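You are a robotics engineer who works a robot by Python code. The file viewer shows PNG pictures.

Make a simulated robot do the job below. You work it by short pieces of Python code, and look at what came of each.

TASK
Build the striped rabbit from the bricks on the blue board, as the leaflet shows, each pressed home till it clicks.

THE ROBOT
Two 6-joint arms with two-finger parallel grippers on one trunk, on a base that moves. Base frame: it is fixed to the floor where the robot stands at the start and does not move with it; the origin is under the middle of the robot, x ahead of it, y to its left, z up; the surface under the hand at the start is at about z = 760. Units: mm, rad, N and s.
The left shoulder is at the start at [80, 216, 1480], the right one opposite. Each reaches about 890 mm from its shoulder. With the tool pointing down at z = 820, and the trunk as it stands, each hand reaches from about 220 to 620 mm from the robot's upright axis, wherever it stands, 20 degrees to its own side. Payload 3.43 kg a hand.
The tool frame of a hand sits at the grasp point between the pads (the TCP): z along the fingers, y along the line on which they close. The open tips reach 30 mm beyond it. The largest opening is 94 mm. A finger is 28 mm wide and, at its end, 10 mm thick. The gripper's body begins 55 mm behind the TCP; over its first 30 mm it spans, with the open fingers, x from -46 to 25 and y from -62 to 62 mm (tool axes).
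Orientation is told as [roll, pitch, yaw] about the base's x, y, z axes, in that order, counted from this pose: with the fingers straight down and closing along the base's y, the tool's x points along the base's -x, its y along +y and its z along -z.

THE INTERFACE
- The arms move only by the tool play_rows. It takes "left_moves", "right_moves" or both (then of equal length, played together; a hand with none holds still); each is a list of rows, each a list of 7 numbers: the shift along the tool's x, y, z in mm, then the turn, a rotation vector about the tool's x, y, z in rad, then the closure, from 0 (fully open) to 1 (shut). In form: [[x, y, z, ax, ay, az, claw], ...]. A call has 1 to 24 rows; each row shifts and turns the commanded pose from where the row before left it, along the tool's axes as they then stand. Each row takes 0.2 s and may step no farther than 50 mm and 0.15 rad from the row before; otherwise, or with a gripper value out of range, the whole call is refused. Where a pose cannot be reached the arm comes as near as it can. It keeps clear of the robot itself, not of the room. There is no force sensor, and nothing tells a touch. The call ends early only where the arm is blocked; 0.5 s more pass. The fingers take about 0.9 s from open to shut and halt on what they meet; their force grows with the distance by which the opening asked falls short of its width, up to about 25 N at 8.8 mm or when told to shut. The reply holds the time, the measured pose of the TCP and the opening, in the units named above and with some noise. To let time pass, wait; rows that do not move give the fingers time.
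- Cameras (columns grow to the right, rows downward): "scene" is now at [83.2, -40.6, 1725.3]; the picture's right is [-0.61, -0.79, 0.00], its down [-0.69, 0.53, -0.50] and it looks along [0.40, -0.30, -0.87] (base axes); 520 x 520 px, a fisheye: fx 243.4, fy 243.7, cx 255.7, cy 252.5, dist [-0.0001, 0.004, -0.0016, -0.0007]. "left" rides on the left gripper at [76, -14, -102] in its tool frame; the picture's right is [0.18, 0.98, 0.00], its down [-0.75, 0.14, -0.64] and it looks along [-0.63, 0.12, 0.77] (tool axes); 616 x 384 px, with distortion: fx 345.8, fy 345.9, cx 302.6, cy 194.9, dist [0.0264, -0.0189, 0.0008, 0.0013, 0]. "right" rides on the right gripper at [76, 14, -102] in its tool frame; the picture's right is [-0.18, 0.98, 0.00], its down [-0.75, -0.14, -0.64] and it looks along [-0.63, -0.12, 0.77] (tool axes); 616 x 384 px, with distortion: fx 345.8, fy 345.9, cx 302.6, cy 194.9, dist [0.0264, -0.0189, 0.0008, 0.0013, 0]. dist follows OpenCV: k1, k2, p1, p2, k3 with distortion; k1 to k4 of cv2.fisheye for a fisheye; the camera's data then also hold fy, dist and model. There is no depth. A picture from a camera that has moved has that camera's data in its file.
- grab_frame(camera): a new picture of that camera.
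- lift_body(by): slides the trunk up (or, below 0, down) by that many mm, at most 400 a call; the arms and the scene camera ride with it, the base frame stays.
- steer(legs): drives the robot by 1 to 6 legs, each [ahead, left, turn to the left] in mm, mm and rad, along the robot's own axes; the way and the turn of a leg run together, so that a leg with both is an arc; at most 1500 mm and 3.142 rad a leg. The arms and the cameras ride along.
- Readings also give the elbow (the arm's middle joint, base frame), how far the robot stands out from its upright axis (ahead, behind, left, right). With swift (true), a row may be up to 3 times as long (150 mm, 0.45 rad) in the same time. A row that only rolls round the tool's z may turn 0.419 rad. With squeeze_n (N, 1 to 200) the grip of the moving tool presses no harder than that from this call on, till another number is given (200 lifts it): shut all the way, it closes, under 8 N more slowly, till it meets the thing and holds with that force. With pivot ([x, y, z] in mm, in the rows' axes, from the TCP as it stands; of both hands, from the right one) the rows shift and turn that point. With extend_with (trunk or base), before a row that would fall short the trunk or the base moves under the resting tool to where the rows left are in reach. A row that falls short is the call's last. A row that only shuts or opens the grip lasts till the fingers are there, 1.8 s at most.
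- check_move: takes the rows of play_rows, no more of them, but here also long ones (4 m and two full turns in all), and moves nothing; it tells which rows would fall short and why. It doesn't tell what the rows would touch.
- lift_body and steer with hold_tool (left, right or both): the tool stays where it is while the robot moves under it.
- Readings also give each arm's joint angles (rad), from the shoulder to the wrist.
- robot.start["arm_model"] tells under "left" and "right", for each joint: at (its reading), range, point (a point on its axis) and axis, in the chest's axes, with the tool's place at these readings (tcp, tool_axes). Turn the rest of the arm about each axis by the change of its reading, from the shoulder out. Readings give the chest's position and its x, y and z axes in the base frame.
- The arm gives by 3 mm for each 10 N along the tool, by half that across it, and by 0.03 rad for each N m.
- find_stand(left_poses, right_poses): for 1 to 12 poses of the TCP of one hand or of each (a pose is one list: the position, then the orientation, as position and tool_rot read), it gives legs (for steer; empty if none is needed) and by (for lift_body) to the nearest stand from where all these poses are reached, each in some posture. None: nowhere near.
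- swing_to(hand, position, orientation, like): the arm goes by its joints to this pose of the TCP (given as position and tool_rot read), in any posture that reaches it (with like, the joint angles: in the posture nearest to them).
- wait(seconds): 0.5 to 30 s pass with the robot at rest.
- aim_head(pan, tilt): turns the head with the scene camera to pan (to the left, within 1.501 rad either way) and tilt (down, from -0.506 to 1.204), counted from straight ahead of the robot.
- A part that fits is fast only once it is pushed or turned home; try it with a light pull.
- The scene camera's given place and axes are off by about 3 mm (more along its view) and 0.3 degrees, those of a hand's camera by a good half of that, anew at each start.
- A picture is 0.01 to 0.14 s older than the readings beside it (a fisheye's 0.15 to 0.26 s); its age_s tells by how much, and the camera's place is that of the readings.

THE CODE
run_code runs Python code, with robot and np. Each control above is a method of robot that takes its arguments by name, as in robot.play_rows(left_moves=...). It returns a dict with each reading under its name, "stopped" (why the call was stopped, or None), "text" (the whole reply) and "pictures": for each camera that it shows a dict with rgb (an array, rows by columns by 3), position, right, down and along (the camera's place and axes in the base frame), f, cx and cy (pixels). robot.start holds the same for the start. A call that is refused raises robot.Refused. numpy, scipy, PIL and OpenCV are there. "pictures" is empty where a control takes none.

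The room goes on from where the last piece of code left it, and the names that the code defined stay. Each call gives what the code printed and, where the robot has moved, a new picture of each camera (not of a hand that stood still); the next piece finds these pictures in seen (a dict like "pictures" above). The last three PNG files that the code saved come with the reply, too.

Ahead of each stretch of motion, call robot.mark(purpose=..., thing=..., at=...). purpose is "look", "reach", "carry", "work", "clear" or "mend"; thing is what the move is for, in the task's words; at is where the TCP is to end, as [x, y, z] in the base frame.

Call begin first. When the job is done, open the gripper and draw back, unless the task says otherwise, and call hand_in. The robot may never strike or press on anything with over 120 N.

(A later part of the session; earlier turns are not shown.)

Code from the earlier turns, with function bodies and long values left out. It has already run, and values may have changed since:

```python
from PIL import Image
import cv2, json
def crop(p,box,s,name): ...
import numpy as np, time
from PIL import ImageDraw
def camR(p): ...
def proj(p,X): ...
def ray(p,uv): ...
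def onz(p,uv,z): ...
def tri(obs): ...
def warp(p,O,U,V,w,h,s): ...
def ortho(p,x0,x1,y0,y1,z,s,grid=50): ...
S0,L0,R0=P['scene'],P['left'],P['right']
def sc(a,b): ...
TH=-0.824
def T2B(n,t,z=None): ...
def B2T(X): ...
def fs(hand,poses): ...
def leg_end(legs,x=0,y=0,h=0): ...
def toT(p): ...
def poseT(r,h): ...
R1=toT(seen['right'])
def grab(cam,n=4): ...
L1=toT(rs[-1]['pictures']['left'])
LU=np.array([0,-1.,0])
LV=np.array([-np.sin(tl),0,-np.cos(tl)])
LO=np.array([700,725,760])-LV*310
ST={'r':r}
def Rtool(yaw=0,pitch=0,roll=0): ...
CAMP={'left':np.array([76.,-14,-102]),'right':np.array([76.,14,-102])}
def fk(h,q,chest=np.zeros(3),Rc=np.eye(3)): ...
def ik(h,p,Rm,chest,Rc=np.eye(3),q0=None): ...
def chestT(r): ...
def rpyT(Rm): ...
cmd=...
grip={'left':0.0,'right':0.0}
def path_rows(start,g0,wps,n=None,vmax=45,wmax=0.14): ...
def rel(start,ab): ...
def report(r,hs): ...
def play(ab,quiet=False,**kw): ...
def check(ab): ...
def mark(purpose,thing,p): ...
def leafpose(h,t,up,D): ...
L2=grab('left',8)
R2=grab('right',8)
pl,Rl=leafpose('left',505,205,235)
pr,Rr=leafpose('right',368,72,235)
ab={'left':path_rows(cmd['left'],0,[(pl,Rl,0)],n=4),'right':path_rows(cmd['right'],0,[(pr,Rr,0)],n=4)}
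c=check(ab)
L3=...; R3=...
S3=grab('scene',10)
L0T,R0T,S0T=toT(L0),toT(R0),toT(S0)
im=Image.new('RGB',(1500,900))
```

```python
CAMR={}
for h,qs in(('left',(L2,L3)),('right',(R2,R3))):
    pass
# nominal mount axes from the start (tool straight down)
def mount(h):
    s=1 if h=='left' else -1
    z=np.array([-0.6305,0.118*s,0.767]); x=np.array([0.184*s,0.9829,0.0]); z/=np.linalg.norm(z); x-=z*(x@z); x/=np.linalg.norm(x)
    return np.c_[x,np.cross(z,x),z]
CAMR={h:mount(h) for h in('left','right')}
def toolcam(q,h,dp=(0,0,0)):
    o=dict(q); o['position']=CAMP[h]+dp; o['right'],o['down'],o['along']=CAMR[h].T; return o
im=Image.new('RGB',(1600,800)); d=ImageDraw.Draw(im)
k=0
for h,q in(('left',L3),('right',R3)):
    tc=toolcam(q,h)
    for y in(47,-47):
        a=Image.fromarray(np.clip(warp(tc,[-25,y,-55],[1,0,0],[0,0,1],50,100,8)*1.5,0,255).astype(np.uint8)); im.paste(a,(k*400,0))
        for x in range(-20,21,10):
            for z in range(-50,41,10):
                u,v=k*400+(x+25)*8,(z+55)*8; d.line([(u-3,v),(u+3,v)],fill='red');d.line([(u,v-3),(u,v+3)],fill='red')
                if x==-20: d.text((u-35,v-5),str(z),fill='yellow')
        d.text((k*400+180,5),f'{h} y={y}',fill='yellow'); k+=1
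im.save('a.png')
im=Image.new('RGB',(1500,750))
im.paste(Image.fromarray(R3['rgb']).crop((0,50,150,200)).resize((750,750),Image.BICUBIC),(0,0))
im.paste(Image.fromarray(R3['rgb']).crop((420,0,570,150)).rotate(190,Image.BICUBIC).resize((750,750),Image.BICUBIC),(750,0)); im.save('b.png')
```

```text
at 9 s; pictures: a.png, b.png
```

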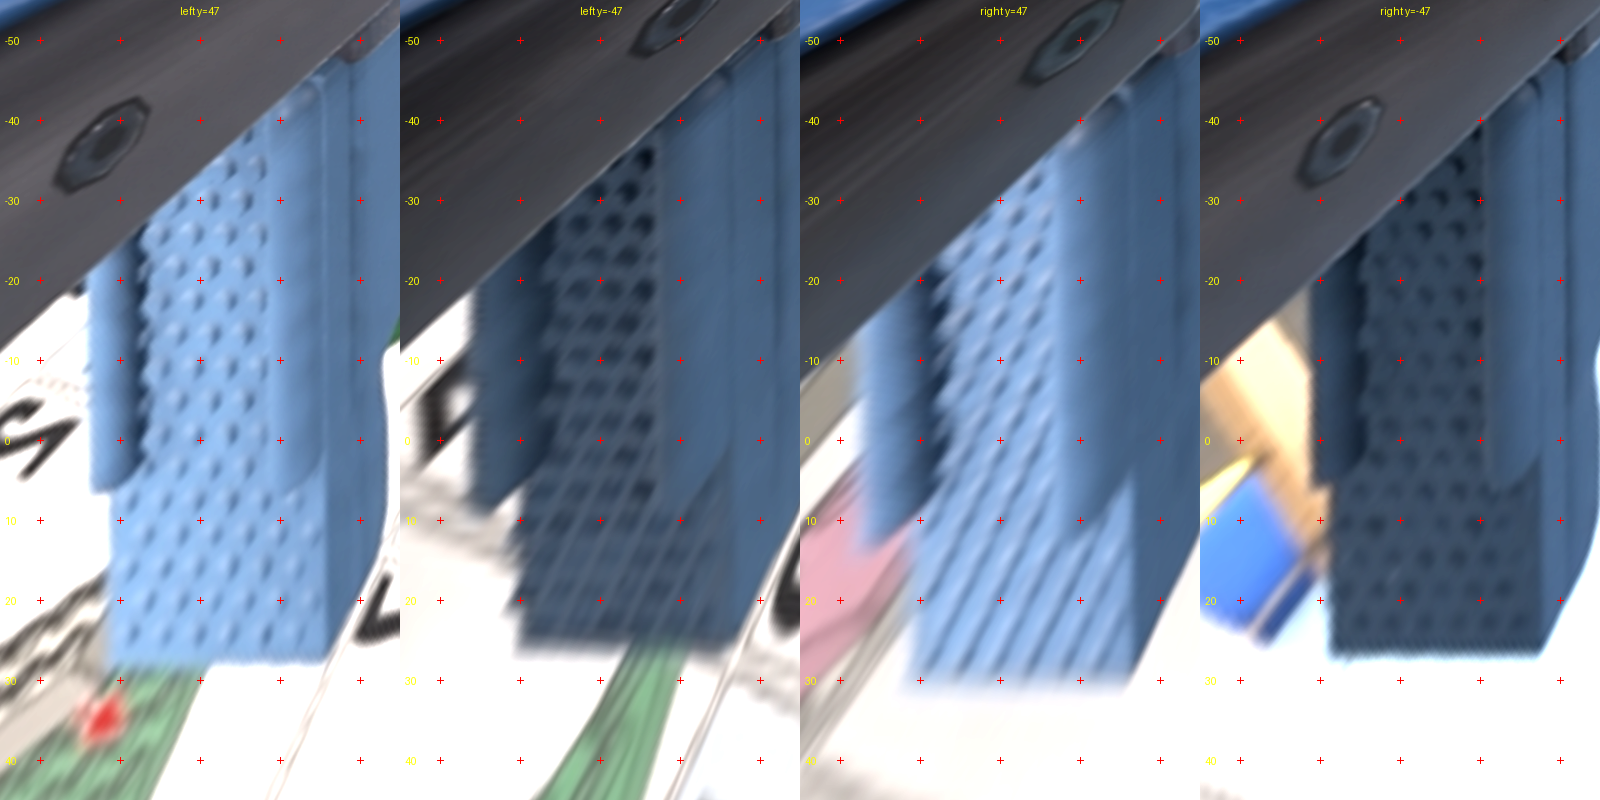

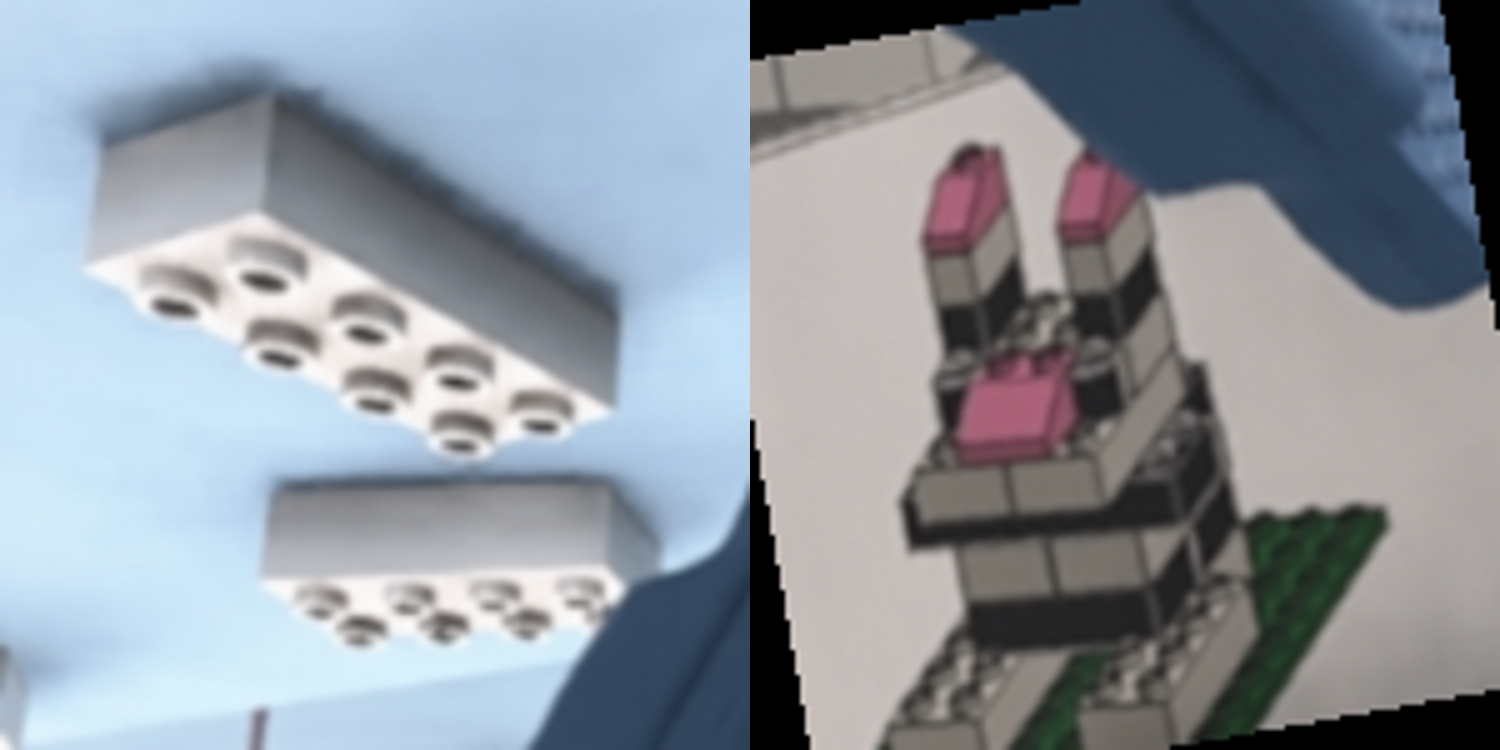

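```python
import os; print(os.cpu_count())
src=r'''
from scipy import ndimage as ndi
G=dict(P=16.0,H=19.2,gap=0.1,sr=4.7,sh=4.5,hr=3.0,hd=4.5,PH=6.4,lip=3.6)
def Rz(a): return np.array([[np.cos(a),-np.sin(a),0],[np.sin(a),np.cos(a),0],[0,0,1.]])
def brick(kind,nx,ny,col,p,R): return dict(kind=kind,nx=nx,ny=ny,col=col,p=np.array(p,float),R=np.array(R,float))
def bh(o): return G['PH'] if o['kind']=='plate' else G['H']
def studs(o):
    xs=(np.arange(o['nx'])-(o['nx']-1)/2)*G['P']; ys=(np.arange(o['ny'])-(o['ny']-1)/2)*G['P']
    if o['kind']=='slope': xs=xs[-1:]
    return [(x,y) for x in xs for y in ys]
_RC={}
def camrays(q,ss):
    key=(q['f'],ss)
    if key not in _RC:
        Hh,W=q['rgb'].shape[:2]
        u,v=np.meshgrid((np.arange(W*ss)+.5)/ss-.5,(np.arange(Hh*ss)+.5)/ss-.5)
        c=dict(q); c['right'],c['down'],c['along']=np.eye(3)
        _RC[key]=ray(c,np.c_[u.ravel(),v.ravel()]).reshape(Hh*ss,W*ss,3).astype(np.float32)
    return _RC[key]
BOXC=np.array([[a,b,c] for a in(-1,1) for b in(-1,1) for c in(-1,1)],float)
def ocorn(o,m=0):
    if o['kind']=='box': return o['p']+(BOXC*(o['half']+m))@o['R'].T
    h=bh(o)+G['sh']
    return o['p']+(BOXC*[o['nx']*8+m,o['ny']*8+m,h/2+m]+[0,0,h/2])@o['R'].T
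def convex(O,D,planes):
    tin=np.full(D.shape[:2],-1e9,np.float32); tout=np.full(D.shape[:2],1e9,np.float32); fi=np.zeros(D.shape[:2],np.int8)
    for k,(n,d) in enumerate(planes):
        n=np.asarray(n,np.float32); den=D@n; den[np.abs(den)<1e-9]=1e-9; t=np.float32(d-O@n)/den
        e=den<0; up=e&(t>tin); tin[up]=t[up]; fi[up]=k; tout=np.where(~e,np.minimum(tout,t),tout)
    return tin,(tin<tout)&(tin>0),fi
def cyl(O,D,r,z0,z1):
    a=D[...,0]**2+D[...,1]**2+1e-12; b=O[0]*D[...,0]+O[1]*D[...,1]; c=O[0]**2+O[1]**2-r*r
    ds=b*b-a*c; s=np.sqrt(np.maximum(ds,0)); t0=(-b-s)/a; t1=(-b+s)/a
    ta=(z1-O[2])/D[...,2]; tb=(z0-O[2])/D[...,2]
    tin=np.maximum(t0,ta); return tin,(ds>0)&(tin<np.minimum(t1,tb))&(tin>0),ta>=t0,t1
# classes: 0 top,1 side,2 stud top,3 stud side,4 hole wall,5 hole floor,6 slope
def render(q,objs,roi,ss=2):
    u0,v0,u1,v1=roi; Dc=camrays(q,ss)[v0*ss:v1*ss,u0*ss:u1*ss]; Rc=camR(q); sh=Dc.shape[:2]
    Z=np.full(sh,1e9,np.float32); ID=np.full(sh,-1,np.int16); CL=np.zeros(sh,np.int8); N=np.zeros(sh+(3,),np.float32)
    def sl(uv):
        a=np.floor((uv.min(0)-[u0,v0]-1)*ss).astype(int); b=np.ceil((uv.max(0)-[u0,v0]+2)*ss).astype(int)
        a=np.maximum(a,0); b=np.minimum(b,sh[::-1])
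        return None if (b<=a).any() else (slice(a[1],b[1]),slice(a[0],b[0]))
    def put(s,t,ok,k,cl,n,Ro):
        ok=ok&(t<Z[s])
        if ok.any(): Z[s][ok]=t[ok]; ID[s][ok]=k; CL[s][ok]=cl[ok]; N[s][ok]=n[ok]@Ro.T.astype(np.float32)
    for k,o in enumerate(objs):
        s=sl(proj(q,ocorn(o)))
        if s is None: continue
        Ro=o['R']; M=(Ro.T@Rc).astype(np.float32); O=(Ro.T@(q['position']-o['p'])); D=Dc[s]@M.T
        if o['kind']=='box':
            hx,hy,hz=o['half']; pl=[((0,0,1),hz),((1,0,0),hx),((-1,0,0),hx),((0,1,0),hy),((0,-1,0),hy),((0,0,-1),hz)]
            t,ok,fi=convex(O,D,pl); put(s,t,ok,k,fi*0,D*0,Ro); continue
        h=bh(o); hx=o['nx']*G['P']/2-G['gap']; hy=o['ny']*G['P']/2-G['gap']
        if o['kind']=='round':
            t,ok,top,_=cyl(O,D.astype(float),hx,0,h); X=O+D*t[...,None]; n=X*[1/hx,1/hx,0]; n[top]=(0,0,1); put(s,t,ok,k,np.where(top,0,1),n,Ro)
        else:
            pl=[((0,0,1),h),((1,0,0),hx),((-1,0,0),hx),((0,1,0),hy),((0,-1,0),hy),((0,0,-1),0)]
            if o['kind']=='slope':
                n=np.array([-(h-G['lip']),0,hx]); n/=np.linalg.norm(n); pl.append((tuple(n),n[2]*h))
            t,ok,fi=convex(O,D,pl); put(s,t,ok,k,np.array([0,1,1,1,1,1,6])[fi],np.array([p[0] for p in pl],np.float32)[fi],Ro)
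        st=o.get('free',None); st=studs(o) if st is None else st
        if not len(st): continue
        C=np.c_[np.array(st),np.full(len(st),h+G['sh']/2)]
        UV=proj(q,o['p']+(C[:,None]+BOXC*[G['sr'],G['sr'],G['sh']/2])@Ro.T)
        for c,uv in zip(C,UV):
            s=sl(uv)
            if s is None: continue
            D=(Dc[s]@M.T).astype(float); O2=O-[c[0],c[1],0]
            t,ok,top,_=cyl(O2,D,G['sr'],h,h+G['sh']); X=O2+D*t[...,None]; n=X*[1/G['sr'],1/G['sr'],0]; n[top]=(0,0,1); cl=np.where(top,2,3)
            hole=top&(X[...,0]**2+X[...,1]**2<G['hr']**2)
            _,_,_,t1=cyl(O2,D,G['hr'],h,h+G['sh']); X1=O2+D*t1[...,None]; wall=hole&(X1[...,2]>h+G['sh']-G['hd'])
            cl[hole]=5; cl[wall]=4; n[wall]=(-X1*[1/G['hr'],1/G['hr'],0])[wall]
            put(s,t,ok,k,cl,n,Ro)
    return Z,ID,CL,N
def down(a,ss): return cv2.resize(a,(a.shape[1]//ss,a.shape[0]//ss),interpolation=cv2.INTER_AREA)
def toolpose(q):
    h=q['cam']; Rt=camR(q)@CAMR[h].T; return q['position']-Rt@CAMP[h],Rt
def handboxes(q,w):
    p,Rt=toolpose(q); B=[]
    def bx(lo,hi): lo,hi=np.array(lo,float),np.array(hi,float); B.append(dict(kind='box',col=None,p=p+Rt@((lo+hi)/2),R=Rt,half=np.abs(hi-lo)/2))
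    for s in(1,-1):
        bx((-14.5,s*(w/2),-50),(14.5,s*(w/2+13),30.5)); bx((-14.5,s*(w/2),-50),(14.5,s*(w/2+21),-5)); bx((-14.5,s*(w/2-2),-50),(14.5,s*(w/2+3),7))
    bx((-30,-75,-75),(25,75,-50))
    return B
def gb(a,s): return cv2.GaussianBlur(a,(0,0),s)
def fit(q,mk,x0,steps,roi=None,occ=(),prior=None,sched=((2.0,6,3),(1.2,3.5,3),(0.7,2.2,4)),ss=2,band=5,psf=0.6,verbose=False):
    """mk(x)-> list of objects; returns x, info"""
    x=np.array(x0,float); x0=x.copy(); occ=list(occ); objs=mk(x); Hh,W=q['rgb'].shape[:2]
    if roi is None:
        uv=np.vstack([proj(q,ocorn(o,5)) for o in objs]); a=np.floor(uv.min(0)-8); b=np.ceil(uv.max(0)+8)
        roi=(int(max(a[0],0)),int(max(a[1],0)),int(min(b[0],W)),int(min(b[1],Hh)))
    u0,v0,u1,v1=roi; I=q['rgb'][v0:v1,u0:u1].astype(np.float32); I=np.sqrt(I+4)*16
    no=len(objs); cols=sorted(set(o['col'] for o in objs)); ci=np.array([cols.index(o['col']) for o in objs]+[-1]*(len(occ)+1))
    def labels(x):
        Z,ID,CL,N=render(q,mk(x)+occ,roi,ss); c=ci[ID]
        return np.where(c>=0,c*7+CL,-1),N,ID
    def basis(l,N,k):
        m=(l==k).astype(np.float32)
        if k%7 in(1,3,4): return [m,m*N[...,0],m*N[...,1],m*(N[...,0]**2-N[...,1]**2),m*N[...,0]*N[...,1]]
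        return [m]
    def synth(l,N,Cf):
        B=np.stack([np.ones(l.shape,np.float32),N[...,0],N[...,1],N[...,0]**2-N[...,1]**2,N[...,0]*N[...,1]],-1)
        return down(np.einsum('ijk,ijkl->ijl',B,Cf[l]),ss)
    cov=None
    for s1,s2,nit in sched:
        for it in range(nit):
            l,N,ID=labels(x)
            ob=down(((ID>=0)&(ID<no)).astype(np.float32),ss)>0; oc=down((ID>=no).astype(np.float32),ss)>0
            valid=(~ndi.binary_dilation(oc,iterations=3)).astype(np.float32)
            m=ndi.binary_dilation(ob,iterations=int(band+s1))&(valid>0)
            n1=gb(valid,s1)+1e-4; n2=gb(valid,s2)+1e-4
            def bp(a):
                if a.ndim==3: a=a*valid[...,None]; return (gb(a,s1)/n1[...,None]-gb(a,s2)/n2[...,None])[m]
                a=a*valid; return (gb(a,s1)/n1-gb(a,s2)/n2)[m]
            y=bp(I); F=[];idx=[]
            for k in np.unique(l[l>=0]):
                for j,f in enumerate(basis(l,N,k)): F.append(bp(gb(down(f,ss),psf))); idx.append((k,j))
            F=np.array(F,float).T; w=np.ones(len(y))
            for r_ in range(3):
                A=F*w[:,None]; c=np.linalg.solve(A.T@F+np.eye(F.shape[1])*2e-3,A.T@y); res=y-F@c
                e=np.linalg.norm(res,axis=1); sc_=max(np.percentile(e,80)*2,1.0); w=1/(1+(e/sc_)**2)
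            Cf=np.zeros((len(cols)*7+1,5,3),np.float32)
            for (k,j),v in zip(idx,c): Cf[k,j]=v
            J=[]
            for i,st in enumerate(steps):
                if st==0: J.append(np.zeros(y.size)); continue
                d=np.zeros(len(x)); d[i]=st*max(1,s1/1.0)
                la,Na,_=labels(x+d); lb,Nb,_=labels(x-d)
                Ji=bp(gb(synth(la,Na,Cf)-synth(lb,Nb,Cf),psf))/(2*d[i])
                Ji=Ji-F@np.linalg.solve(A.T@F+np.eye(F.shape[1])*2e-3,A.T@Ji)
                J.append(Ji.ravel())
            J=np.array(J,float).T; W3=np.repeat(w,3); var=(W3*res.ravel()**2).mean()*25*s1**2/0.49
            Hm=(J*W3[:,None]).T@J/var+np.eye(len(x))*1e-9; g=(J*W3[:,None]).T@res.ravel()/var
            if prior is not None:
                pw=1/np.array(prior,float)**2; Hm+=np.diag(pw); g+=pw*(x0-x)
            dx=np.linalg.solve(Hm,g); stp=np.array([s if s else 1 for s in steps]); mx=np.abs(dx/stp).max()
            dx*=min(1.2,6*s1/max(mx,1e-9)); x+=dx; cov=np.linalg.inv(Hm)
            r2=1-(W3*res.ravel()**2).sum()/(W3*y.ravel()**2).sum()
            if verbose: print(s1,x.round(3),round(r2,3))
            if mx<0.15*s1: break
    return x,dict(r2=round(r2,3),sd=np.sqrt(np.diag(cov)).round(3),roi=roi)
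def overlay(q,objs,roi,s=3,occ=(),gain=1.0):
    u0,v0,u1,v1=roi; Z,ID,CL,N=render(q,list(objs)+list(occ),roi,s)
    im=cv2.resize(q['rgb'][v0:v1,u0:u1],None,fx=s,fy=s,interpolation=cv2.INTER_CUBIC)
    im=(255*(im/255.)**(1/gain)).astype(np.uint8)
    l=np.where(ID>=len(objs),9999,ID*8+np.array([0,1,2,3,4,4,6])[CL]); e=np.zeros(l.shape,bool)
    e[:-1]|=(l[:-1]!=l[1:])|((np.abs(N[:-1]-N[1:]).sum(-1)>1.2)&(CL[1:]==1)); e[:,:-1]|=(l[:,:-1]!=l[:,1:])|((np.abs(N[:,:-1]-N[:,1:]).sum(-1)>1.2)&(CL[:,1:]==1))
    im[e]=(im[e]*0.35+np.array([255,40,0])*0.65).astype(np.uint8)
    return Image.fromarray(im)
'''
open('vis.py','w').write(src); exec(src)
L0T['cam']='left';R0T['cam']='right';L1['cam']='left';R1['cam']='right'
t0=time.time()
mk=lambda x:[brick('plate',8,8,'g',[x[0],x[1],x[2]],Rz(x[3]))]
c=onz(L0T,[(193,66),(279,138),(217,192)],766); print(c)
x,inf=fit(L0T,mk,[*((c[0]+c[2])/2)[:2],760,np.arctan2(*(c[2]-c[1])[1::-1])],[.4,.4,.8,.008],occ=handboxes(L0T,94),verbose=True); print(x,inf,time.time()-t0)
overlay(L0T,mk(x),inf['roi'],6,handboxes(L0T,94)).save('a.png')
```

```text
2
[[429.3369531  438.35396589 766.        ]
 [400.92480275 563.23877848 766.        ]
 [526.87788846 588.96405367 766.        ]]
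2.0 [4.76053e+02 5.13366e+02 7.63507e+02 2.13000e-01] 0.9
2.0 [4.75075e+02 5.12603e+02 7.65335e+02 2.16000e-01] 0.938
2.0 [4.74473e+02 5.12032e+02 7.66453e+02 2.18000e-01] 0.943
1.2 [4.74481e+02 5.11784e+02 7.67037e+02 2.20000e-01] 0.857
1.2 [4.74389e+02 5.11505e+02 7.67484e+02 2.20000e-01] 0.872
1.2 [4.74279e+02 5.11349e+02 7.67728e+02 2.20000e-01] 0.873
0.7 [4.74441e+02 5.11323e+02 7.67832e+02 2.21000e-01] 0.81
0.7 [4.74579e+02 5.11312e+02 7.67776e+02 2.20000e-01] 0.82
0.7 [4.74671e+02 5.11294e+02 7.67727e+02 2.21000e-01] 0.824
0.7 [4.74687e+02 5.11286e+02 7.67770e+02 2.21000e-01] 0.825
[4.74686762e+02 5.11286237e+02 7.67770015e+02 2.20923495e-01] {'r2': np.float64(0.825), 'sd': array([0.059, 0.052, 0.104, 0.001]), 'roi': (117, 47, 292, 209)} 5.751677751541138
at 9 s; pictures: a.png
```

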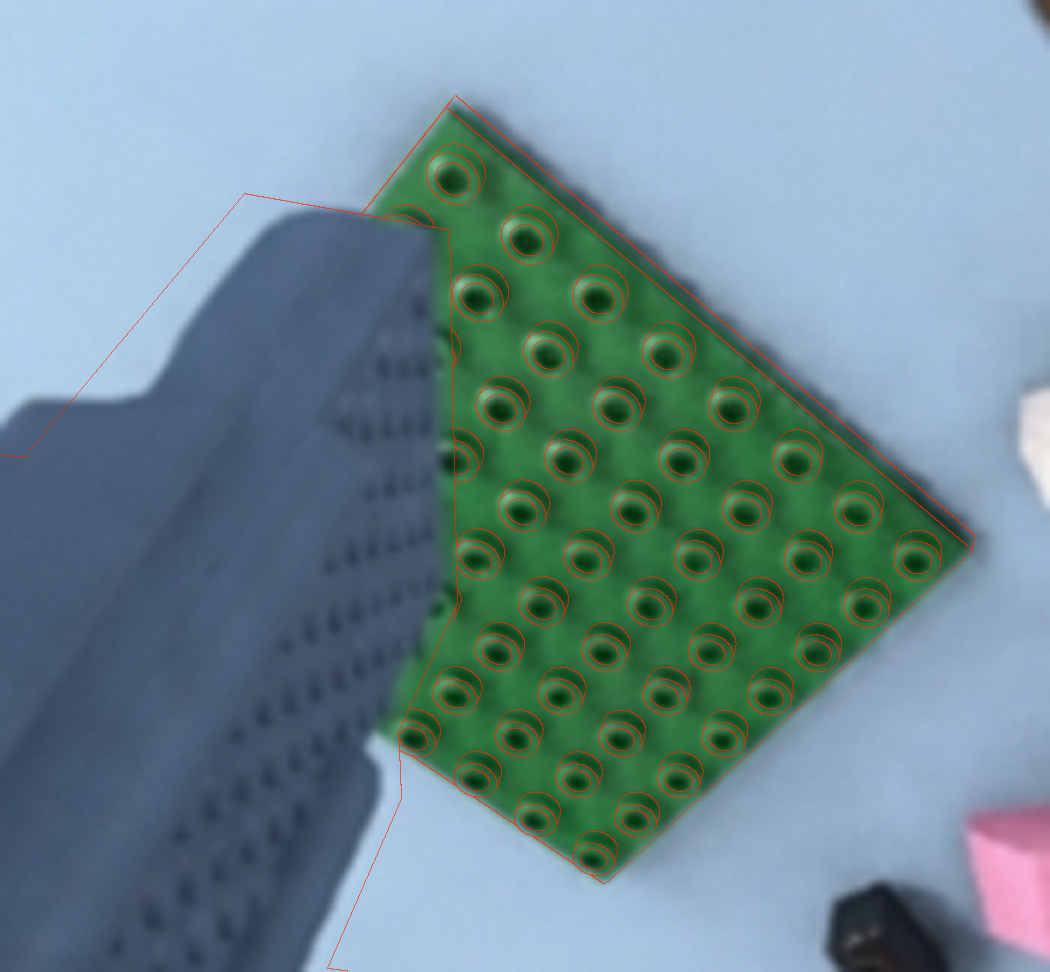

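```python
np.set_printoptions(suppress=True,precision=3,linewidth=160)
def mkb(kind,nx,ny,col): return lambda x:[brick(kind,nx,ny,col,x[:3],Rz(x[3]))]
def ang(a,b): return np.arctan2(b[1]-a[1],b[0]-a[0])
S4=[.4,.4,.8,.012]
tests=[('W7',R1,(834,118),ang((848,142),(836,94))),('W7',R3,(834,118),ang((848,142),(836,94))),('W8',R1,(849,-54),ang((872,-42),(838,-80))),
('W6',R3,(740,172),0.1),('W6',R0T,(742,172),0.1),('W5',L1,(670,365),1.57),('W4',L1,(648,460),ang((632,480),(676,457))),('W2',L1,(642,656),ang((640,633),(661,678))),('W3',L1,(648,800),ang((670,787),(640,827))),('W1',L0T,(434,714),ang((430,692),(453,736)))]
res={}
for n,q,c,a in tests:
    f=mkb('brick',4,2,'w')
    x,inf=fit(q,f,[c[0],c[1],763,a],S4,occ=handboxes(q,94),sched=((2.0,6,5),(1.2,3.5,4),(0.7,2.2,4))); print(n,q['cam'],q['position'].round(),x,inf['r2'],inf['sd']); res[n,id(q)]=(x,inf)
im=Image.new('RGB',(1500,700))
x,inf=res['W6',id(R3)]; im.paste(overlay(R3,f(x),inf['roi'],6),(0,0))
x,inf=res['W4',id(L1)]; im.paste(overlay(L1,f(x),inf['roi'],6),(850,0)); im.save('a.png')
```

```text
W7 right [ 543.   50. 1154.] [836.348 119.229 764.013  -1.858] 0.558 [0.385 0.237 0.483 0.005]
W7 right [528. 369. 936.] [827.518 119.149 763.125  -1.873] 0.512 [0.186 0.174 0.132 0.006]
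W8 right [ 543.   50. 1154.] [842.859 -53.139 764.672  -2.272] 0.785 [0.237 0.135 0.292 0.004]
W6 right [528. 369. 936.] [739.778 171.518 764.479   0.129] 0.852 [0.066 0.062 0.056 0.001]
W6 right [ 560.   99. 1152.] [737.816 171.987 768.191   0.127] 0.833 [0.137 0.077 0.271 0.002]
W5 left [ 542.  473. 1150.] [667.604 368.099 770.76    1.586] 0.863 [0.074 0.072 0.202 0.001]
W4 left [ 542.  473. 1150.] [646.564 462.328 768.912  -0.469] 0.902 [0.077 0.035 0.236 0.001]
W2 left [ 542.  473. 1150.] [639.161 654.243 767.646   1.119] 0.832 [0.082 0.132 0.257 0.002]
W3 left [ 542.  473. 1150.] [646.432 794.249 764.724   2.213] 0.773 [0.087 0.15  0.188 0.002]
W1 left [ 255.  387. 1150.] [429.337 710.769 763.041   1.13 ] 0.649 [0.228 0.225 0.391 0.007]
at 9 s; pictures: a.png
```

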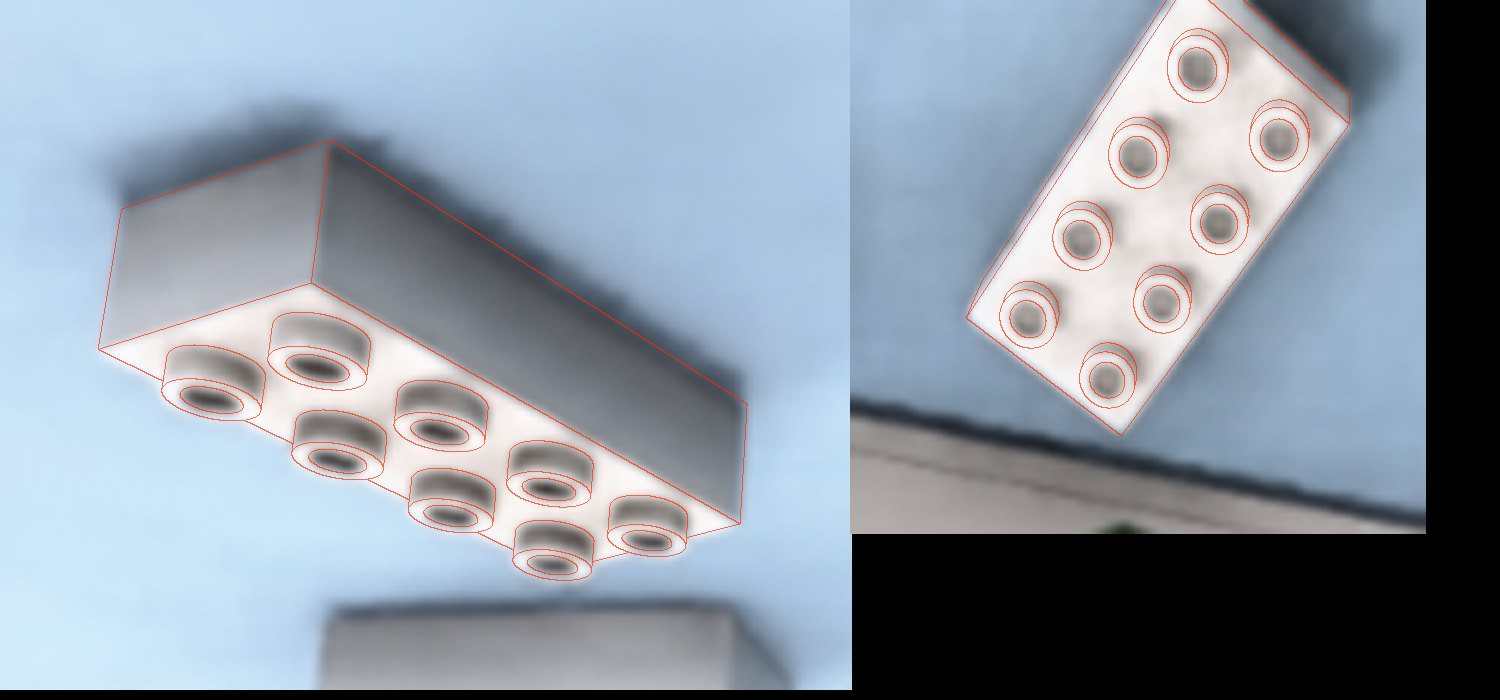

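```python
src=src.replace("I=np.sqrt(I+4)*16","I=255*((I+2)/255)**G['gam']").replace("lip=3.6)","lip=3.6,gam=1.0)")
exec(src)
f=mkb('brick',4,2,'w')
for gam in(1.0,1.6,2.2):
    G['gam']=gam; out=[]
    for n,q in(('W6',R3),('W6',R0T),('W4',L1),('W5',L1)):
        x,inf=fit(q,f,res[n,id(q)][0],S4,occ=handboxes(q,94),sched=((0.7,2.2,6),)); out.append((round(x[2],1),float(inf['r2'])))
    print(gam,out)
G['gam']=1.0
# the model: local x = rows (front->back), local y = columns (left is +y)
def part(name,kind,nx,ny,col,layer,row,colc,yaw): return dict(name=name,kind=kind,nx=nx,ny=ny,col=col,layer=layer,c=np.array([(row-3.5)*16,(3.5-colc)*16,G['PH']+(layer-1)*19.2]),yaw=yaw)
Q=np.pi/2
MODEL=[part('footL','brick',4,2,'w',1,1.5,1.5,0),part('footR','brick',4,2,'w',1,1.5,5.5,0),
part('tail','round',2,2,'p',1,6.5,3.5,0),part('seat','brick',4,2,'w',1,4.5,3.5,Q),
part('b2f','brick',4,2,'k',2,2.5,3.5,Q),part('b2b','brick',4,2,'k',2,4.5,3.5,Q),
part('w3L','brick',4,2,'w',3,3.5,2.5,0),part('w3R','brick',4,2,'w',3,3.5,4.5,0),
part('arms','brick',6,2,'k',4,2.5,3.5,Q),part('b4b','brick',4,2,'k',4,4.5,3.5,Q),
part('w5L','brick',4,2,'w',5,2.5,2.5,0),part('w5R','brick',4,2,'w',5,2.5,4.5,0),
part('nose','slope',2,2,'p',6,1.5,3.5,0),part('eyeL','round',1,1,'k',6,2,2,0),part('eyeR','round',1,1,'k',6,2,5,0),
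part('head','brick',4,2,'w',6,3.5,3.5,Q),
part('e7L','brick',2,1,'k',7,3.5,2,0),part('e7R','brick',2,1,'k',7,3.5,5,0),
part('e8L','brick',2,1,'w',8,3.5,2,0),part('e8R','brick',2,1,'w',8,3.5,5,0),
part('e9L','slope',2,1,'p',9,3.5,2,0),part('e9R','slope',2,1,'p',9,3.5,5,0)]
MD={m['name']:m for m in MODEL}
def build(names,p,Rm,plate=True):
    ms=[MD[n] for n in names]; cov=set()
    for m in ms:
        for a in range(m['nx']):
            for b in range(m['ny']):
                c=m['c']+Rz(m['yaw'])@[(a-(m['nx']-1)/2)*16,(b-(m['ny']-1)/2)*16,0]; cov.add((m['layer'],round(c[0]),round(c[1])))
    objs=[]
    if plate:
        o=brick('plate',8,8,'g',p,Rm); o['free']=[s for s in studs(o) if (1,round(s[0]),round(s[1])) not in cov]; objs.append(o)
    for m in ms:
        c=m['c'].copy(); c[2]=G['PH']+(m['layer']-1)*G['H']
        o=brick(m['kind'],m['nx'],m['ny'],m['col'],np.asarray(p)+Rm@c,Rm@Rz(m['yaw']))
        o['free']=[s for s in studs(o) if (m['layer']+1,*[round(v) for v in (c+Rz(m['yaw'])@[s[0],s[1],0])[:2]]) not in cov]; objs.append(o)
    return objs
def picture(names,az=-30,el=27,size=500):
    al=np.array([np.cos(np.radians(el))*np.cos(np.radians(az)),-np.cos(np.radians(el))*np.sin(np.radians(az)),-np.sin(np.radians(el))]); rt=np.cross(al,[0,0,1]); rt/=np.linalg.norm(rt)
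    q=dict(position=np.array([0,0,75.])-al*3000,right=rt,down=np.cross(al,rt),along=al,f=6500.,fy=6500.,cx=size/2,cy=size/2,dist=np.zeros(5),model='radial',rgb=np.zeros((size,size,3),np.uint8))
    objs=build(names,[0,0,0],np.eye(3)); Z,ID,CL,N=render(q,objs,(0,0,size,size),1)
    C=np.array([dict(w=(220,215,205),k=(60,60,60),p=(230,120,160),g=(40,110,50))[o['col']] for o in objs]+[(255,255,255)],float)
    im=C[ID]*np.where(ID<0,1,0.75+0.25*N@[0.1,-0.5,0.9])[...,None]; l=ID*8+CL; e=(l!=np.roll(l,1,0))|(l!=np.roll(l,1,1)); im[e]=0
    return Image.fromarray(np.clip(im,0,255).astype(np.uint8))
names=[m['name'] for m in MODEL]
im=Image.new('RGB',(1500,1000),'white')
im.paste(picture(names[:8]),(0,0)); im.paste(picture(names),(500,0)); im.paste(picture(names[:4]),(1000,0))
im.paste(Image.fromarray(warp(L3,LO+LU*25+LV*118,LU,LV,85,85,5.8)),(0,500)); im.paste(Image.fromarray(warp(L1,LO+LU*205+LV*213,LU,LV,90,90,5.5)),(500,500)); im.paste(Image.fromarray(warp(R2,LO+LU*272+LV*36,LU,LV,85,85,5.8)),(1000,500)); im.save('a.png')
```

```text
1.0 [(np.float64(764.8), 0.873), (np.float64(768.3), 0.849), (np.float64(768.9), 0.91), (np.float64(769.5), 0.908)]
1.6 [(np.float64(764.8), 0.887), (np.float64(768.3), 0.865), (np.float64(768.9), 0.914), (np.float64(768.9), 0.938)]
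2.2 [(np.float64(764.8), 0.894), (np.float64(768.2), 0.877), (np.float64(768.9), 0.915), (np.float64(768.6), 0.95)]
at 9 s; pictures: a.png
```

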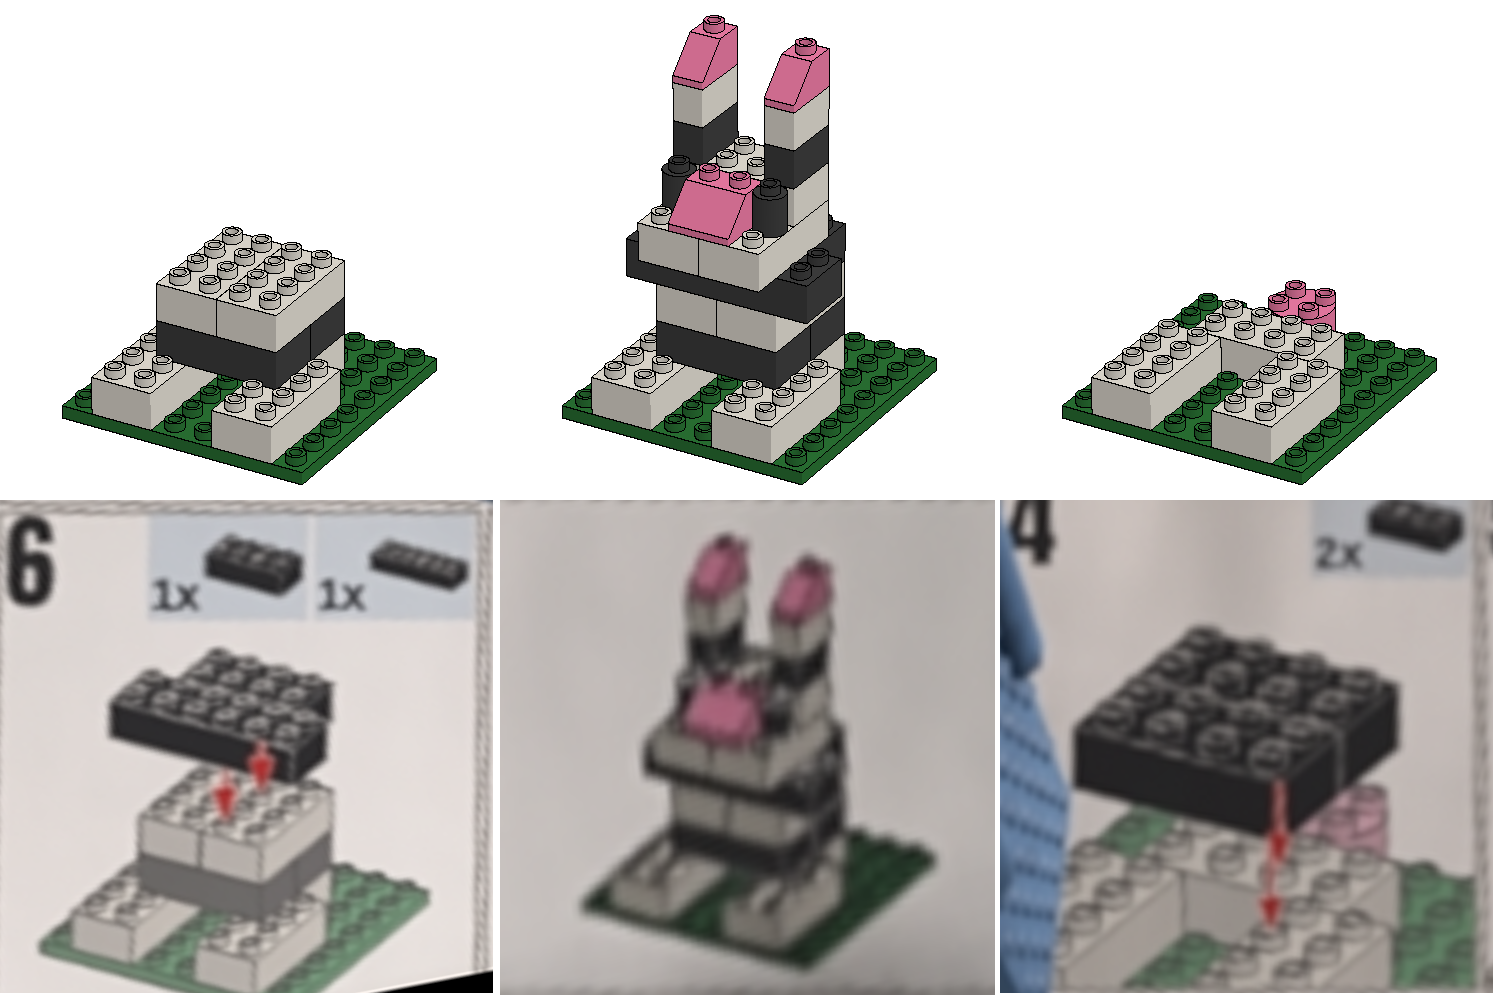

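```python
G['gam']=2.2
def margin(h,p,Rm,chest,hd,q0=None):
    q,e=ik(h,np.array(p,float),Rm,np.array(chest,float),Rz(hd),q0); pts=fk(h,q,np.array(chest,float),Rz(hd))[2]
    return q.round(2),round(e,1),pts[3].round()
A=(130,280,1290);hd=0.25
for n,p,y in [('W8',(843,-53,800),0.87),('W8h',(830,-60,860),0.87),('W7',(835,119,800),1.28-np.pi),('W7',(835,119,800),1.28),('tail',(603,-142,800),0),('W6',(740,172,800),-1.44),('plate',(475,511,830),0.22),('plate',(475,511,900),0.22),('plate',(475,511,900),-1.35),('k',(538,78,800),0),('k',(538,78,870),0),('k',(605,378,870),0),('W4',(646,462,870),0)]:
    print(n,p,*margin('right',p,Rtool(y),A,hd))
for p,pt in [((480,760,900),-0.5),((520,780,950),-0.7),((500,800,880),0)]:
    print('left',p,*margin('left',p,Rtool(0.5,pt),A,hd))
def standcheck(h,poses):
    r=robot.find_stand(**{h+'_poses':[list(map(float,T2B(*p[:3])))+[0,0,TH+p[3]] for p in poses]})
    x,y,hh=ST['r']['robot x, y, heading']; return r['legs'],r['by'],(leg_end(r['legs'],x,y,hh) if r['legs'] is not None else None)
print(standcheck('right',[(843,-53,800,0.87),(475,511,860,0.22)]))
print(standcheck('right',[(843,-53,800,0.87),(835,119,800,1.28),(603,-142,800,0),(475,511,860,0.22)]))
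print(standcheck('left',[(840,755,800,-1.57),(475,511,950,0.22)]))
print(standcheck('left',[(840,755,800,-1.57)]))
```

```text
W8 (843, -53, 800) [ 0.49  0.8   0.    0.7  -0.   -1.5  -1.11] 0.0 [ 538.   22. 1064.]
W8h (830, -60, 860) [ 0.51  0.73  0.    1.01 -0.   -1.75 -1.13] 0.0 [ 522.   22. 1046.]
W7 (835, 119, 800) [ 0.2   0.68  0.    0.92 -0.   -1.6   1.91] 0.0 [ 517.  103. 1032.]
W7 (835, 119, 800) [ 0.2   0.68  0.    0.92 -0.   -1.6  -1.23] 0.0 [ 517.  103. 1032.]
tail (603, -142, 800) [ 0.85  0.18  0.    1.71 -0.   -1.89 -0.6 ] 0.0 [344.  34. 940.]
W6 (740, 172, 800) [ 0.08  0.38  0.    1.42 -0.   -1.8   1.61] 0.0 [427. 119. 967.]
plate (475, 511, 830) [-0.85  0.35  0.    1.56  0.   -1.91  0.88] 0.0 [333. 234. 963.]
plate (475, 511, 900) [-0.85  0.37  0.    1.72  0.   -2.01  0.88] 21.6 [336. 240. 966.]
plate (475, 511, 900) [-0.85  0.37  0.    1.72  0.   -2.01  2.45] 21.6 [337. 240. 966.]
k (538, 78, 800) [ 0.3  -0.19  0.    2.12 -0.   -1.93 -0.05] 0.0 [228.  92. 927.]
k (538, 78, 870) [ 0.3  -0.2   0.    2.32 -0.   -2.01 -0.05] 25.4 [224.  93. 928.]
k (605, 378, 870) [-0.44  0.3   0.    1.75  0.   -2.01  0.69] 10.7 [371. 183. 955.]
W4 (646, 462, 870) [-0.52  0.56  0.    1.36  0.   -1.91  0.77] 0.0 [ 422.  246. 1003.]
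left (480, 760, 900) [ 0.46 -0.01  0.    2.19  0.1  -1.69 -0.17] 0.0 [180. 531. 927.]
left (520, 780, 950) [ 0.44  0.06  0.    2.21  0.12 -1.58 -0.15] 0.0 [199. 546. 931.]
left (500, 800, 880) [ 0.45  0.31  0.    1.75 -0.   -2.01 -0.2 ] 15.5 [266. 603. 957.]
([[0.0, -300.0, 0.0], [0.0, 0.0, 1.047]], -200.0, (array([88., 86.]), 1.06))
([[0.0, -300.0, 0.0], [0.0, 0.0, 1.047]], -200.0, (array([88., 86.]), 1.06))
(None, None, None)
([[75.0, 0.0, 0.0], [0.0, 0.0, -0.524]], -300.0, (array([158., 387.]), -0.51))
at 9 s; pictures: scene
```

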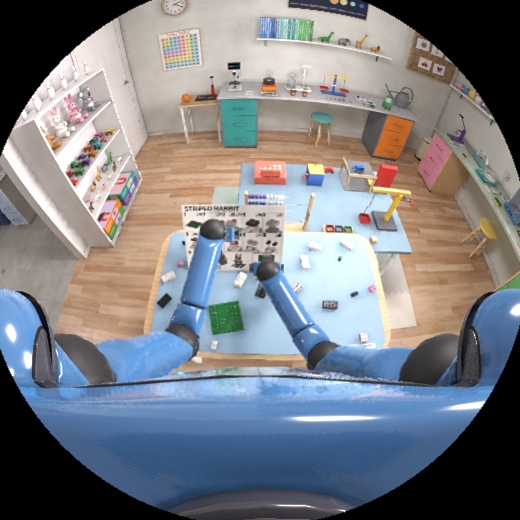

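```python
def standT(r):
    c,Rc=chestT(r); return c,np.arctan2(Rc[1,0],Rc[0,0])
def pre(p,Rm,goal,hd):
    c,h0=standT(ST['r']); Rr=Rz(h0-hd); return c+Rr@(np.array(p,float)-goal),Rr@Rm
def resync(r):
    ST['r']=r
    for h in('left','right'): cmd[h]=list(poseT(r,h))
def ride(r):
    # carry the commanded poses along with a base or trunk move
    ST['r']=r
    for h in('left','right'):
        p,Rm=poseT(r,h); e=rpyT(Rm); e0=rpyT(cmd[h][1]); cmd[h]=[p,Rtool(e[2],e0[1],e0[0])]
def drive(goal,hd):
    c,h0=standT(ST['r']); d=(Rz(-h0)@np.r_[np.array(goal[:2])-c[:2],0])[:2]; t=hd-h0
    if abs(t)>1e-4: d=np.linalg.solve(np.array([[np.sin(t),-(1-np.cos(t))],[1-np.cos(t),np.sin(t)]])/t,d)
    r=robot.steer(legs=[[float(d[0]),float(d[1]),float(t)]]); ride(r); print('stand',*standT(r),r['stopped'],r['stands out']); return r
def lift(by):
    r=robot.lift_body(by=float(by)); ride(r); print('trunk',standT(r)[0],r['stopped']); return r
A=np.array([135,280,1330.]);hd=0.35
pr,Rr=pre((843,-53,865),Rtool(0.87),A,hd); pl,Rl=pre((500,830,890),Rtool(1.0),A,hd)
print(pr,pl,margin('right',(843,-53,800),Rtool(.87),A,hd),margin('left',(500,830,890),Rtool(1.0),A,hd))
def gw(w): return 1-w/94.
ab={'left':path_rows(cmd['left'],0,[(pl,Rl,0)],n=12),'right':path_rows(cmd['right'],0,[(pr,Rr,gw(56))],n=12)}
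c=check(ab); print(c['text'])
if 'every row' in c['text']:
    mark('reach','white 2x4 brick',(843,-53,865))
    play(ab); r=drive(A,hd)
    if not r['stopped']: r=lift(-150); report(r,('left','right'))
```

```text
[ 649.14  -158.029 1014.3  ] [ 608.899  788.395 1039.3  ] (array([ 0.63,  0.74,  0.  ,  0.68, -0.  , -1.42, -1.15]), np.float64(0.0), array([ 546.,   31., 1088.])) (array([ 0.37,  0.4 ,  0.  ,  1.55, -0.  , -1.95,  0.28]), np.float64(0.0), array([ 268.,  626., 1011.]))
every row is in reach
left T [ 607.2  788.  1038.5] rpy [0.002 0.    0.676] err [-1.7 -0.3 -0.8] w 94.1 q [0.372, 0.401, 0.0, 1.552, 0.0, -1.953, 0.279]
right T [ 649.4 -154.7 1013.8] rpy [0.001 0.002 0.542] err [ 0.3  3.3 -0.5] w 56.0 q [0.62, 0.693, 0.0, 0.983, -0.002, -1.676, -1.141]
 t 12.9 chest [  86.3  385.5 1479.3] stopped None
stand [ 134.212  281.019 1478.8  ] 0.3514971280385101 None [606.0, 381.0, 449.0, 607.0]
trunk [ 133.777  281.285 1329.3  ] None
left T [497.8 831.2 890.5] rpy [-0.001  0.     1.004] err [0. 0. 0.] w 94.1 q [0.372, 0.403, 0.0, 1.55, 0.0, -1.953, 0.279]
right T [842.1 -47.3 866.4] rpy [0.    0.002 0.873] err [0. 0. 0.] w 56.0 q [0.62, 0.693, 0.0, 0.983, -0.002, -1.676, -1.141]
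 t 17.3 chest [ 133.8  281.3 1329.3] stopped None
at 17 s; pictures: scene, right, left
```

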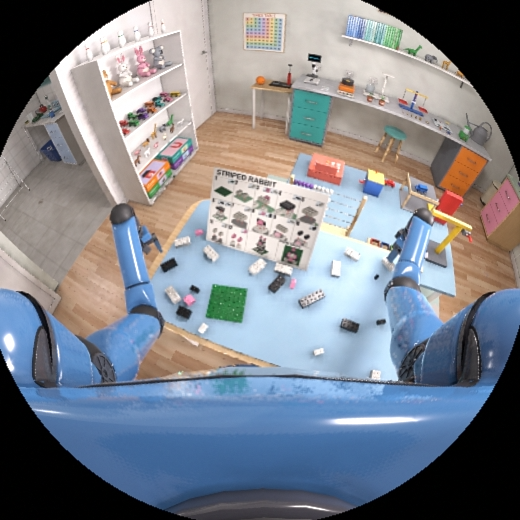

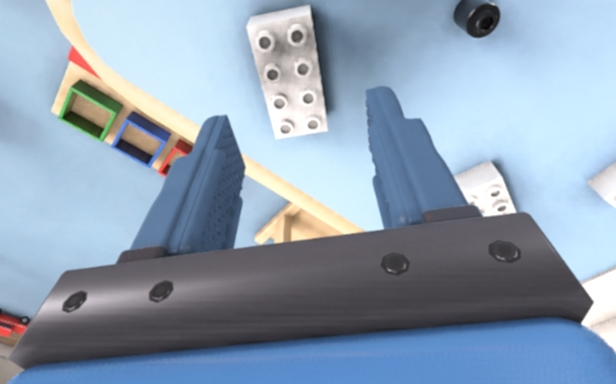

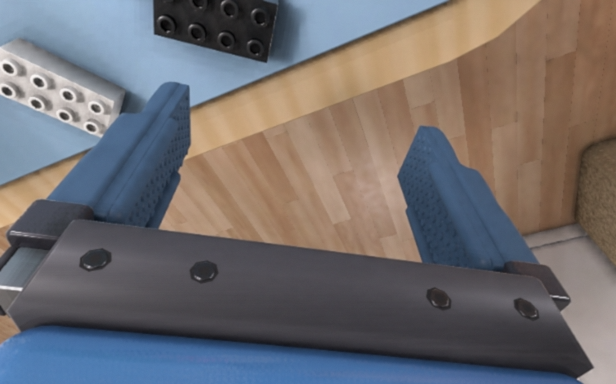

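```python
R4=grab('right',6); L4=grab('left',6); S4i=grab('scene',6)
f=mkb('brick',4,2,'w')
x,inf=fit(R4,f,[843,-53,764,0.87],S4,occ=handboxes(R4,56),sched=((3,9,4),(2.0,6,3),(1.2,3.5,4),(0.7,2.2,4))); print(x,inf, toolpose(R4)[0],rpyT(toolpose(R4)[1]))
xW8=x
im=Image.new('RGB',(1600,1100)); d=ImageDraw.Draw(im)
im.paste(overlay(R4,f(x),inf['roi'],4),(0,0))
boxes=[(R3,(140,110,220,190)),(R3,(400,65,480,145)),(R4,(185,105,265,185)),(R4,(345,75,425,155))]
for k,(q,b) in enumerate(boxes):
    a=Image.fromarray(q['rgb']).crop(b).resize((480,480),Image.BICUBIC); o=(560+(k%2)*500,(k//2)*500); im.paste(a,o)
    w=93.9 if q is R3 else 56; tc=toolcam(q,'right')
    for s in(1,-1):
        for xx in(14,-14):
            uv=proj(tc,np.array([xx,s*w/2,30.])); u,v=(uv+.5-b[:2])*6
            if 0<u<480 and 0<v<480: d.ellipse([o[0]+u-3,o[1]+v-3,o[0]+u+3,o[1]+v+3],outline='red'); print(k,s,xx,uv)
im.save('a.png')
```

```text
[842.711 -55.553 767.503   0.865] {'r2': np.float64(0.817), 'sd': array([0.038, 0.025, 0.101, 0.001]), 'roi': (226, 0, 349, 164)} [841.258 -48.025 866.444] [0.    0.001 0.872]
0 -1 14 [188.723 126.02 ]
0 -1 -14 [211.791 177.694]
1 1 14 [414.198  86.49 ]
2 -1 14 [231.44  118.635]
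2 -1 -14 [250.132 171.781]
3 1 14 [365.569  95.122]
3 1 -14 [369.782 153.261]
at 17 s; pictures: a.png
```

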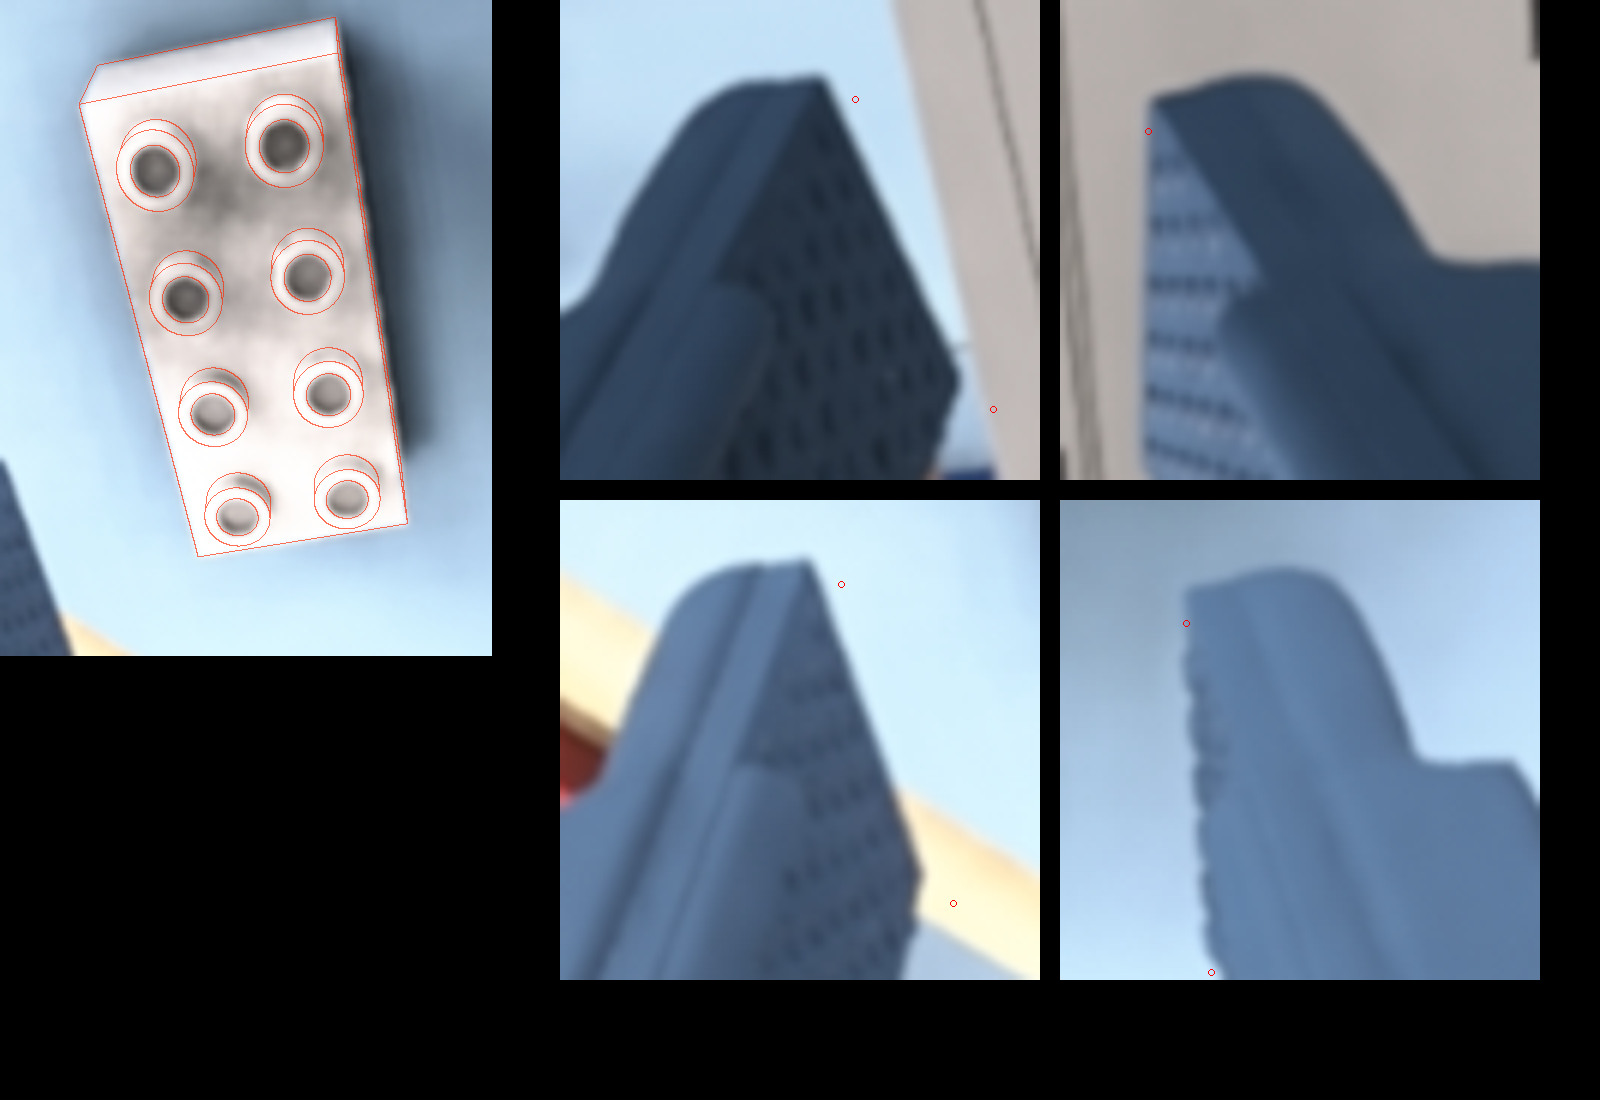

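```python
DEL={'right':np.array([-1.7,0.8,-1.3]),'left':np.zeros(3)}
CAMP0={h:v.copy() for h,v in CAMP.items()}
CAMP['right']=CAMP0['right']+DEL['right']
def grab(cam,n=4):
    ps=[robot.grab_frame(camera=cam)['pictures'][cam] for i in range(n)]
    q=toT(ps[-1]); q['rgb']=np.mean([p['rgb'].astype(float) for p in ps],0).round().astype(np.uint8); q['cam']=cam
    if cam in DEL: q['position']=q['position']+camR(q)@CAMR[cam].T@DEL[cam]; q['w']=ST['r'][cam+'_gripper_width']
    return q
def wrap(a,per=2*np.pi): return (a+per/2)%per-per/2
def locate(q,spec,guess,extra=(),zp=None,coarse=True):
    f=mkb(*spec); steps=list(S4)
    if spec[:3]==('round',1,1): steps[3]=0
    elif spec[1]<=2: steps[3]=0.03
    x,inf=fit(q,f,guess,steps,occ=handboxes(q,q['w'])+list(extra),prior=[30,30,zp or 5,1],sched=(((3,9,4),(2.0,6,3)) if coarse else ())+((1.2,3.5,4),(0.7,2.2,4)))
    print('found',x,'r2',inf['r2'],'sd',inf['sd'])
    return x,overlay(q,f(x),inf['roi'],3,gain=1.6 if spec[3]=='k' else 1)
def tocmd(q,p,yaw,pitch=0):
    # a tool pose given in the picture's frame -> the pose to command
    h=q['cam']; pt,Rt=toolpose(q)
    return cmd[h][0]+(np.asarray(p)-pt), Rtool(rpyT(cmd[h][1])[2]+wrap(yaw-rpyT(Rt)[2]),pitch)
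def graspmove(h,p,Rm,g):
    p0=cmd[h][0]; mid=p+[0,0,min(22,0.6*(p0[2]-p[2]))]
    return path_rows(cmd[h],grip[h],[(mid,Rm,g,22),(p+[0,0,5],Rm,g,12),(p,Rm,g)])+[(p,Rm,1.0)]
W24=('brick',4,2,'w');K24=('brick',4,2,'k')
q=grab('right'); x,im=locate(q,W24,xW8,coarse=False)
p,Rm=tocmd(q,x[:3]+[0,0,38],x[3]); print(p)
mark('reach','white 2x4 brick',p)
r=play({'right':graspmove('right',p,Rm,grip['right'])})
```

```text
found [842.021 -54.528 771.555   0.864] r2 0.716 sd [0.048 0.035 0.132 0.001]
[842.835 -53.803 809.511]
right T [841.9 -53.1 810.2] rpy [-0.001  0.004  0.864] err [-1.   0.7  0.7] w 30.5 q [0.63, 0.731, 0.0, 0.733, -0.002, -1.466, -1.143]
 t 19.9 chest [ 134.1  281.4 1329.3] stopped None
at 20 s; pictures: scene, right
```

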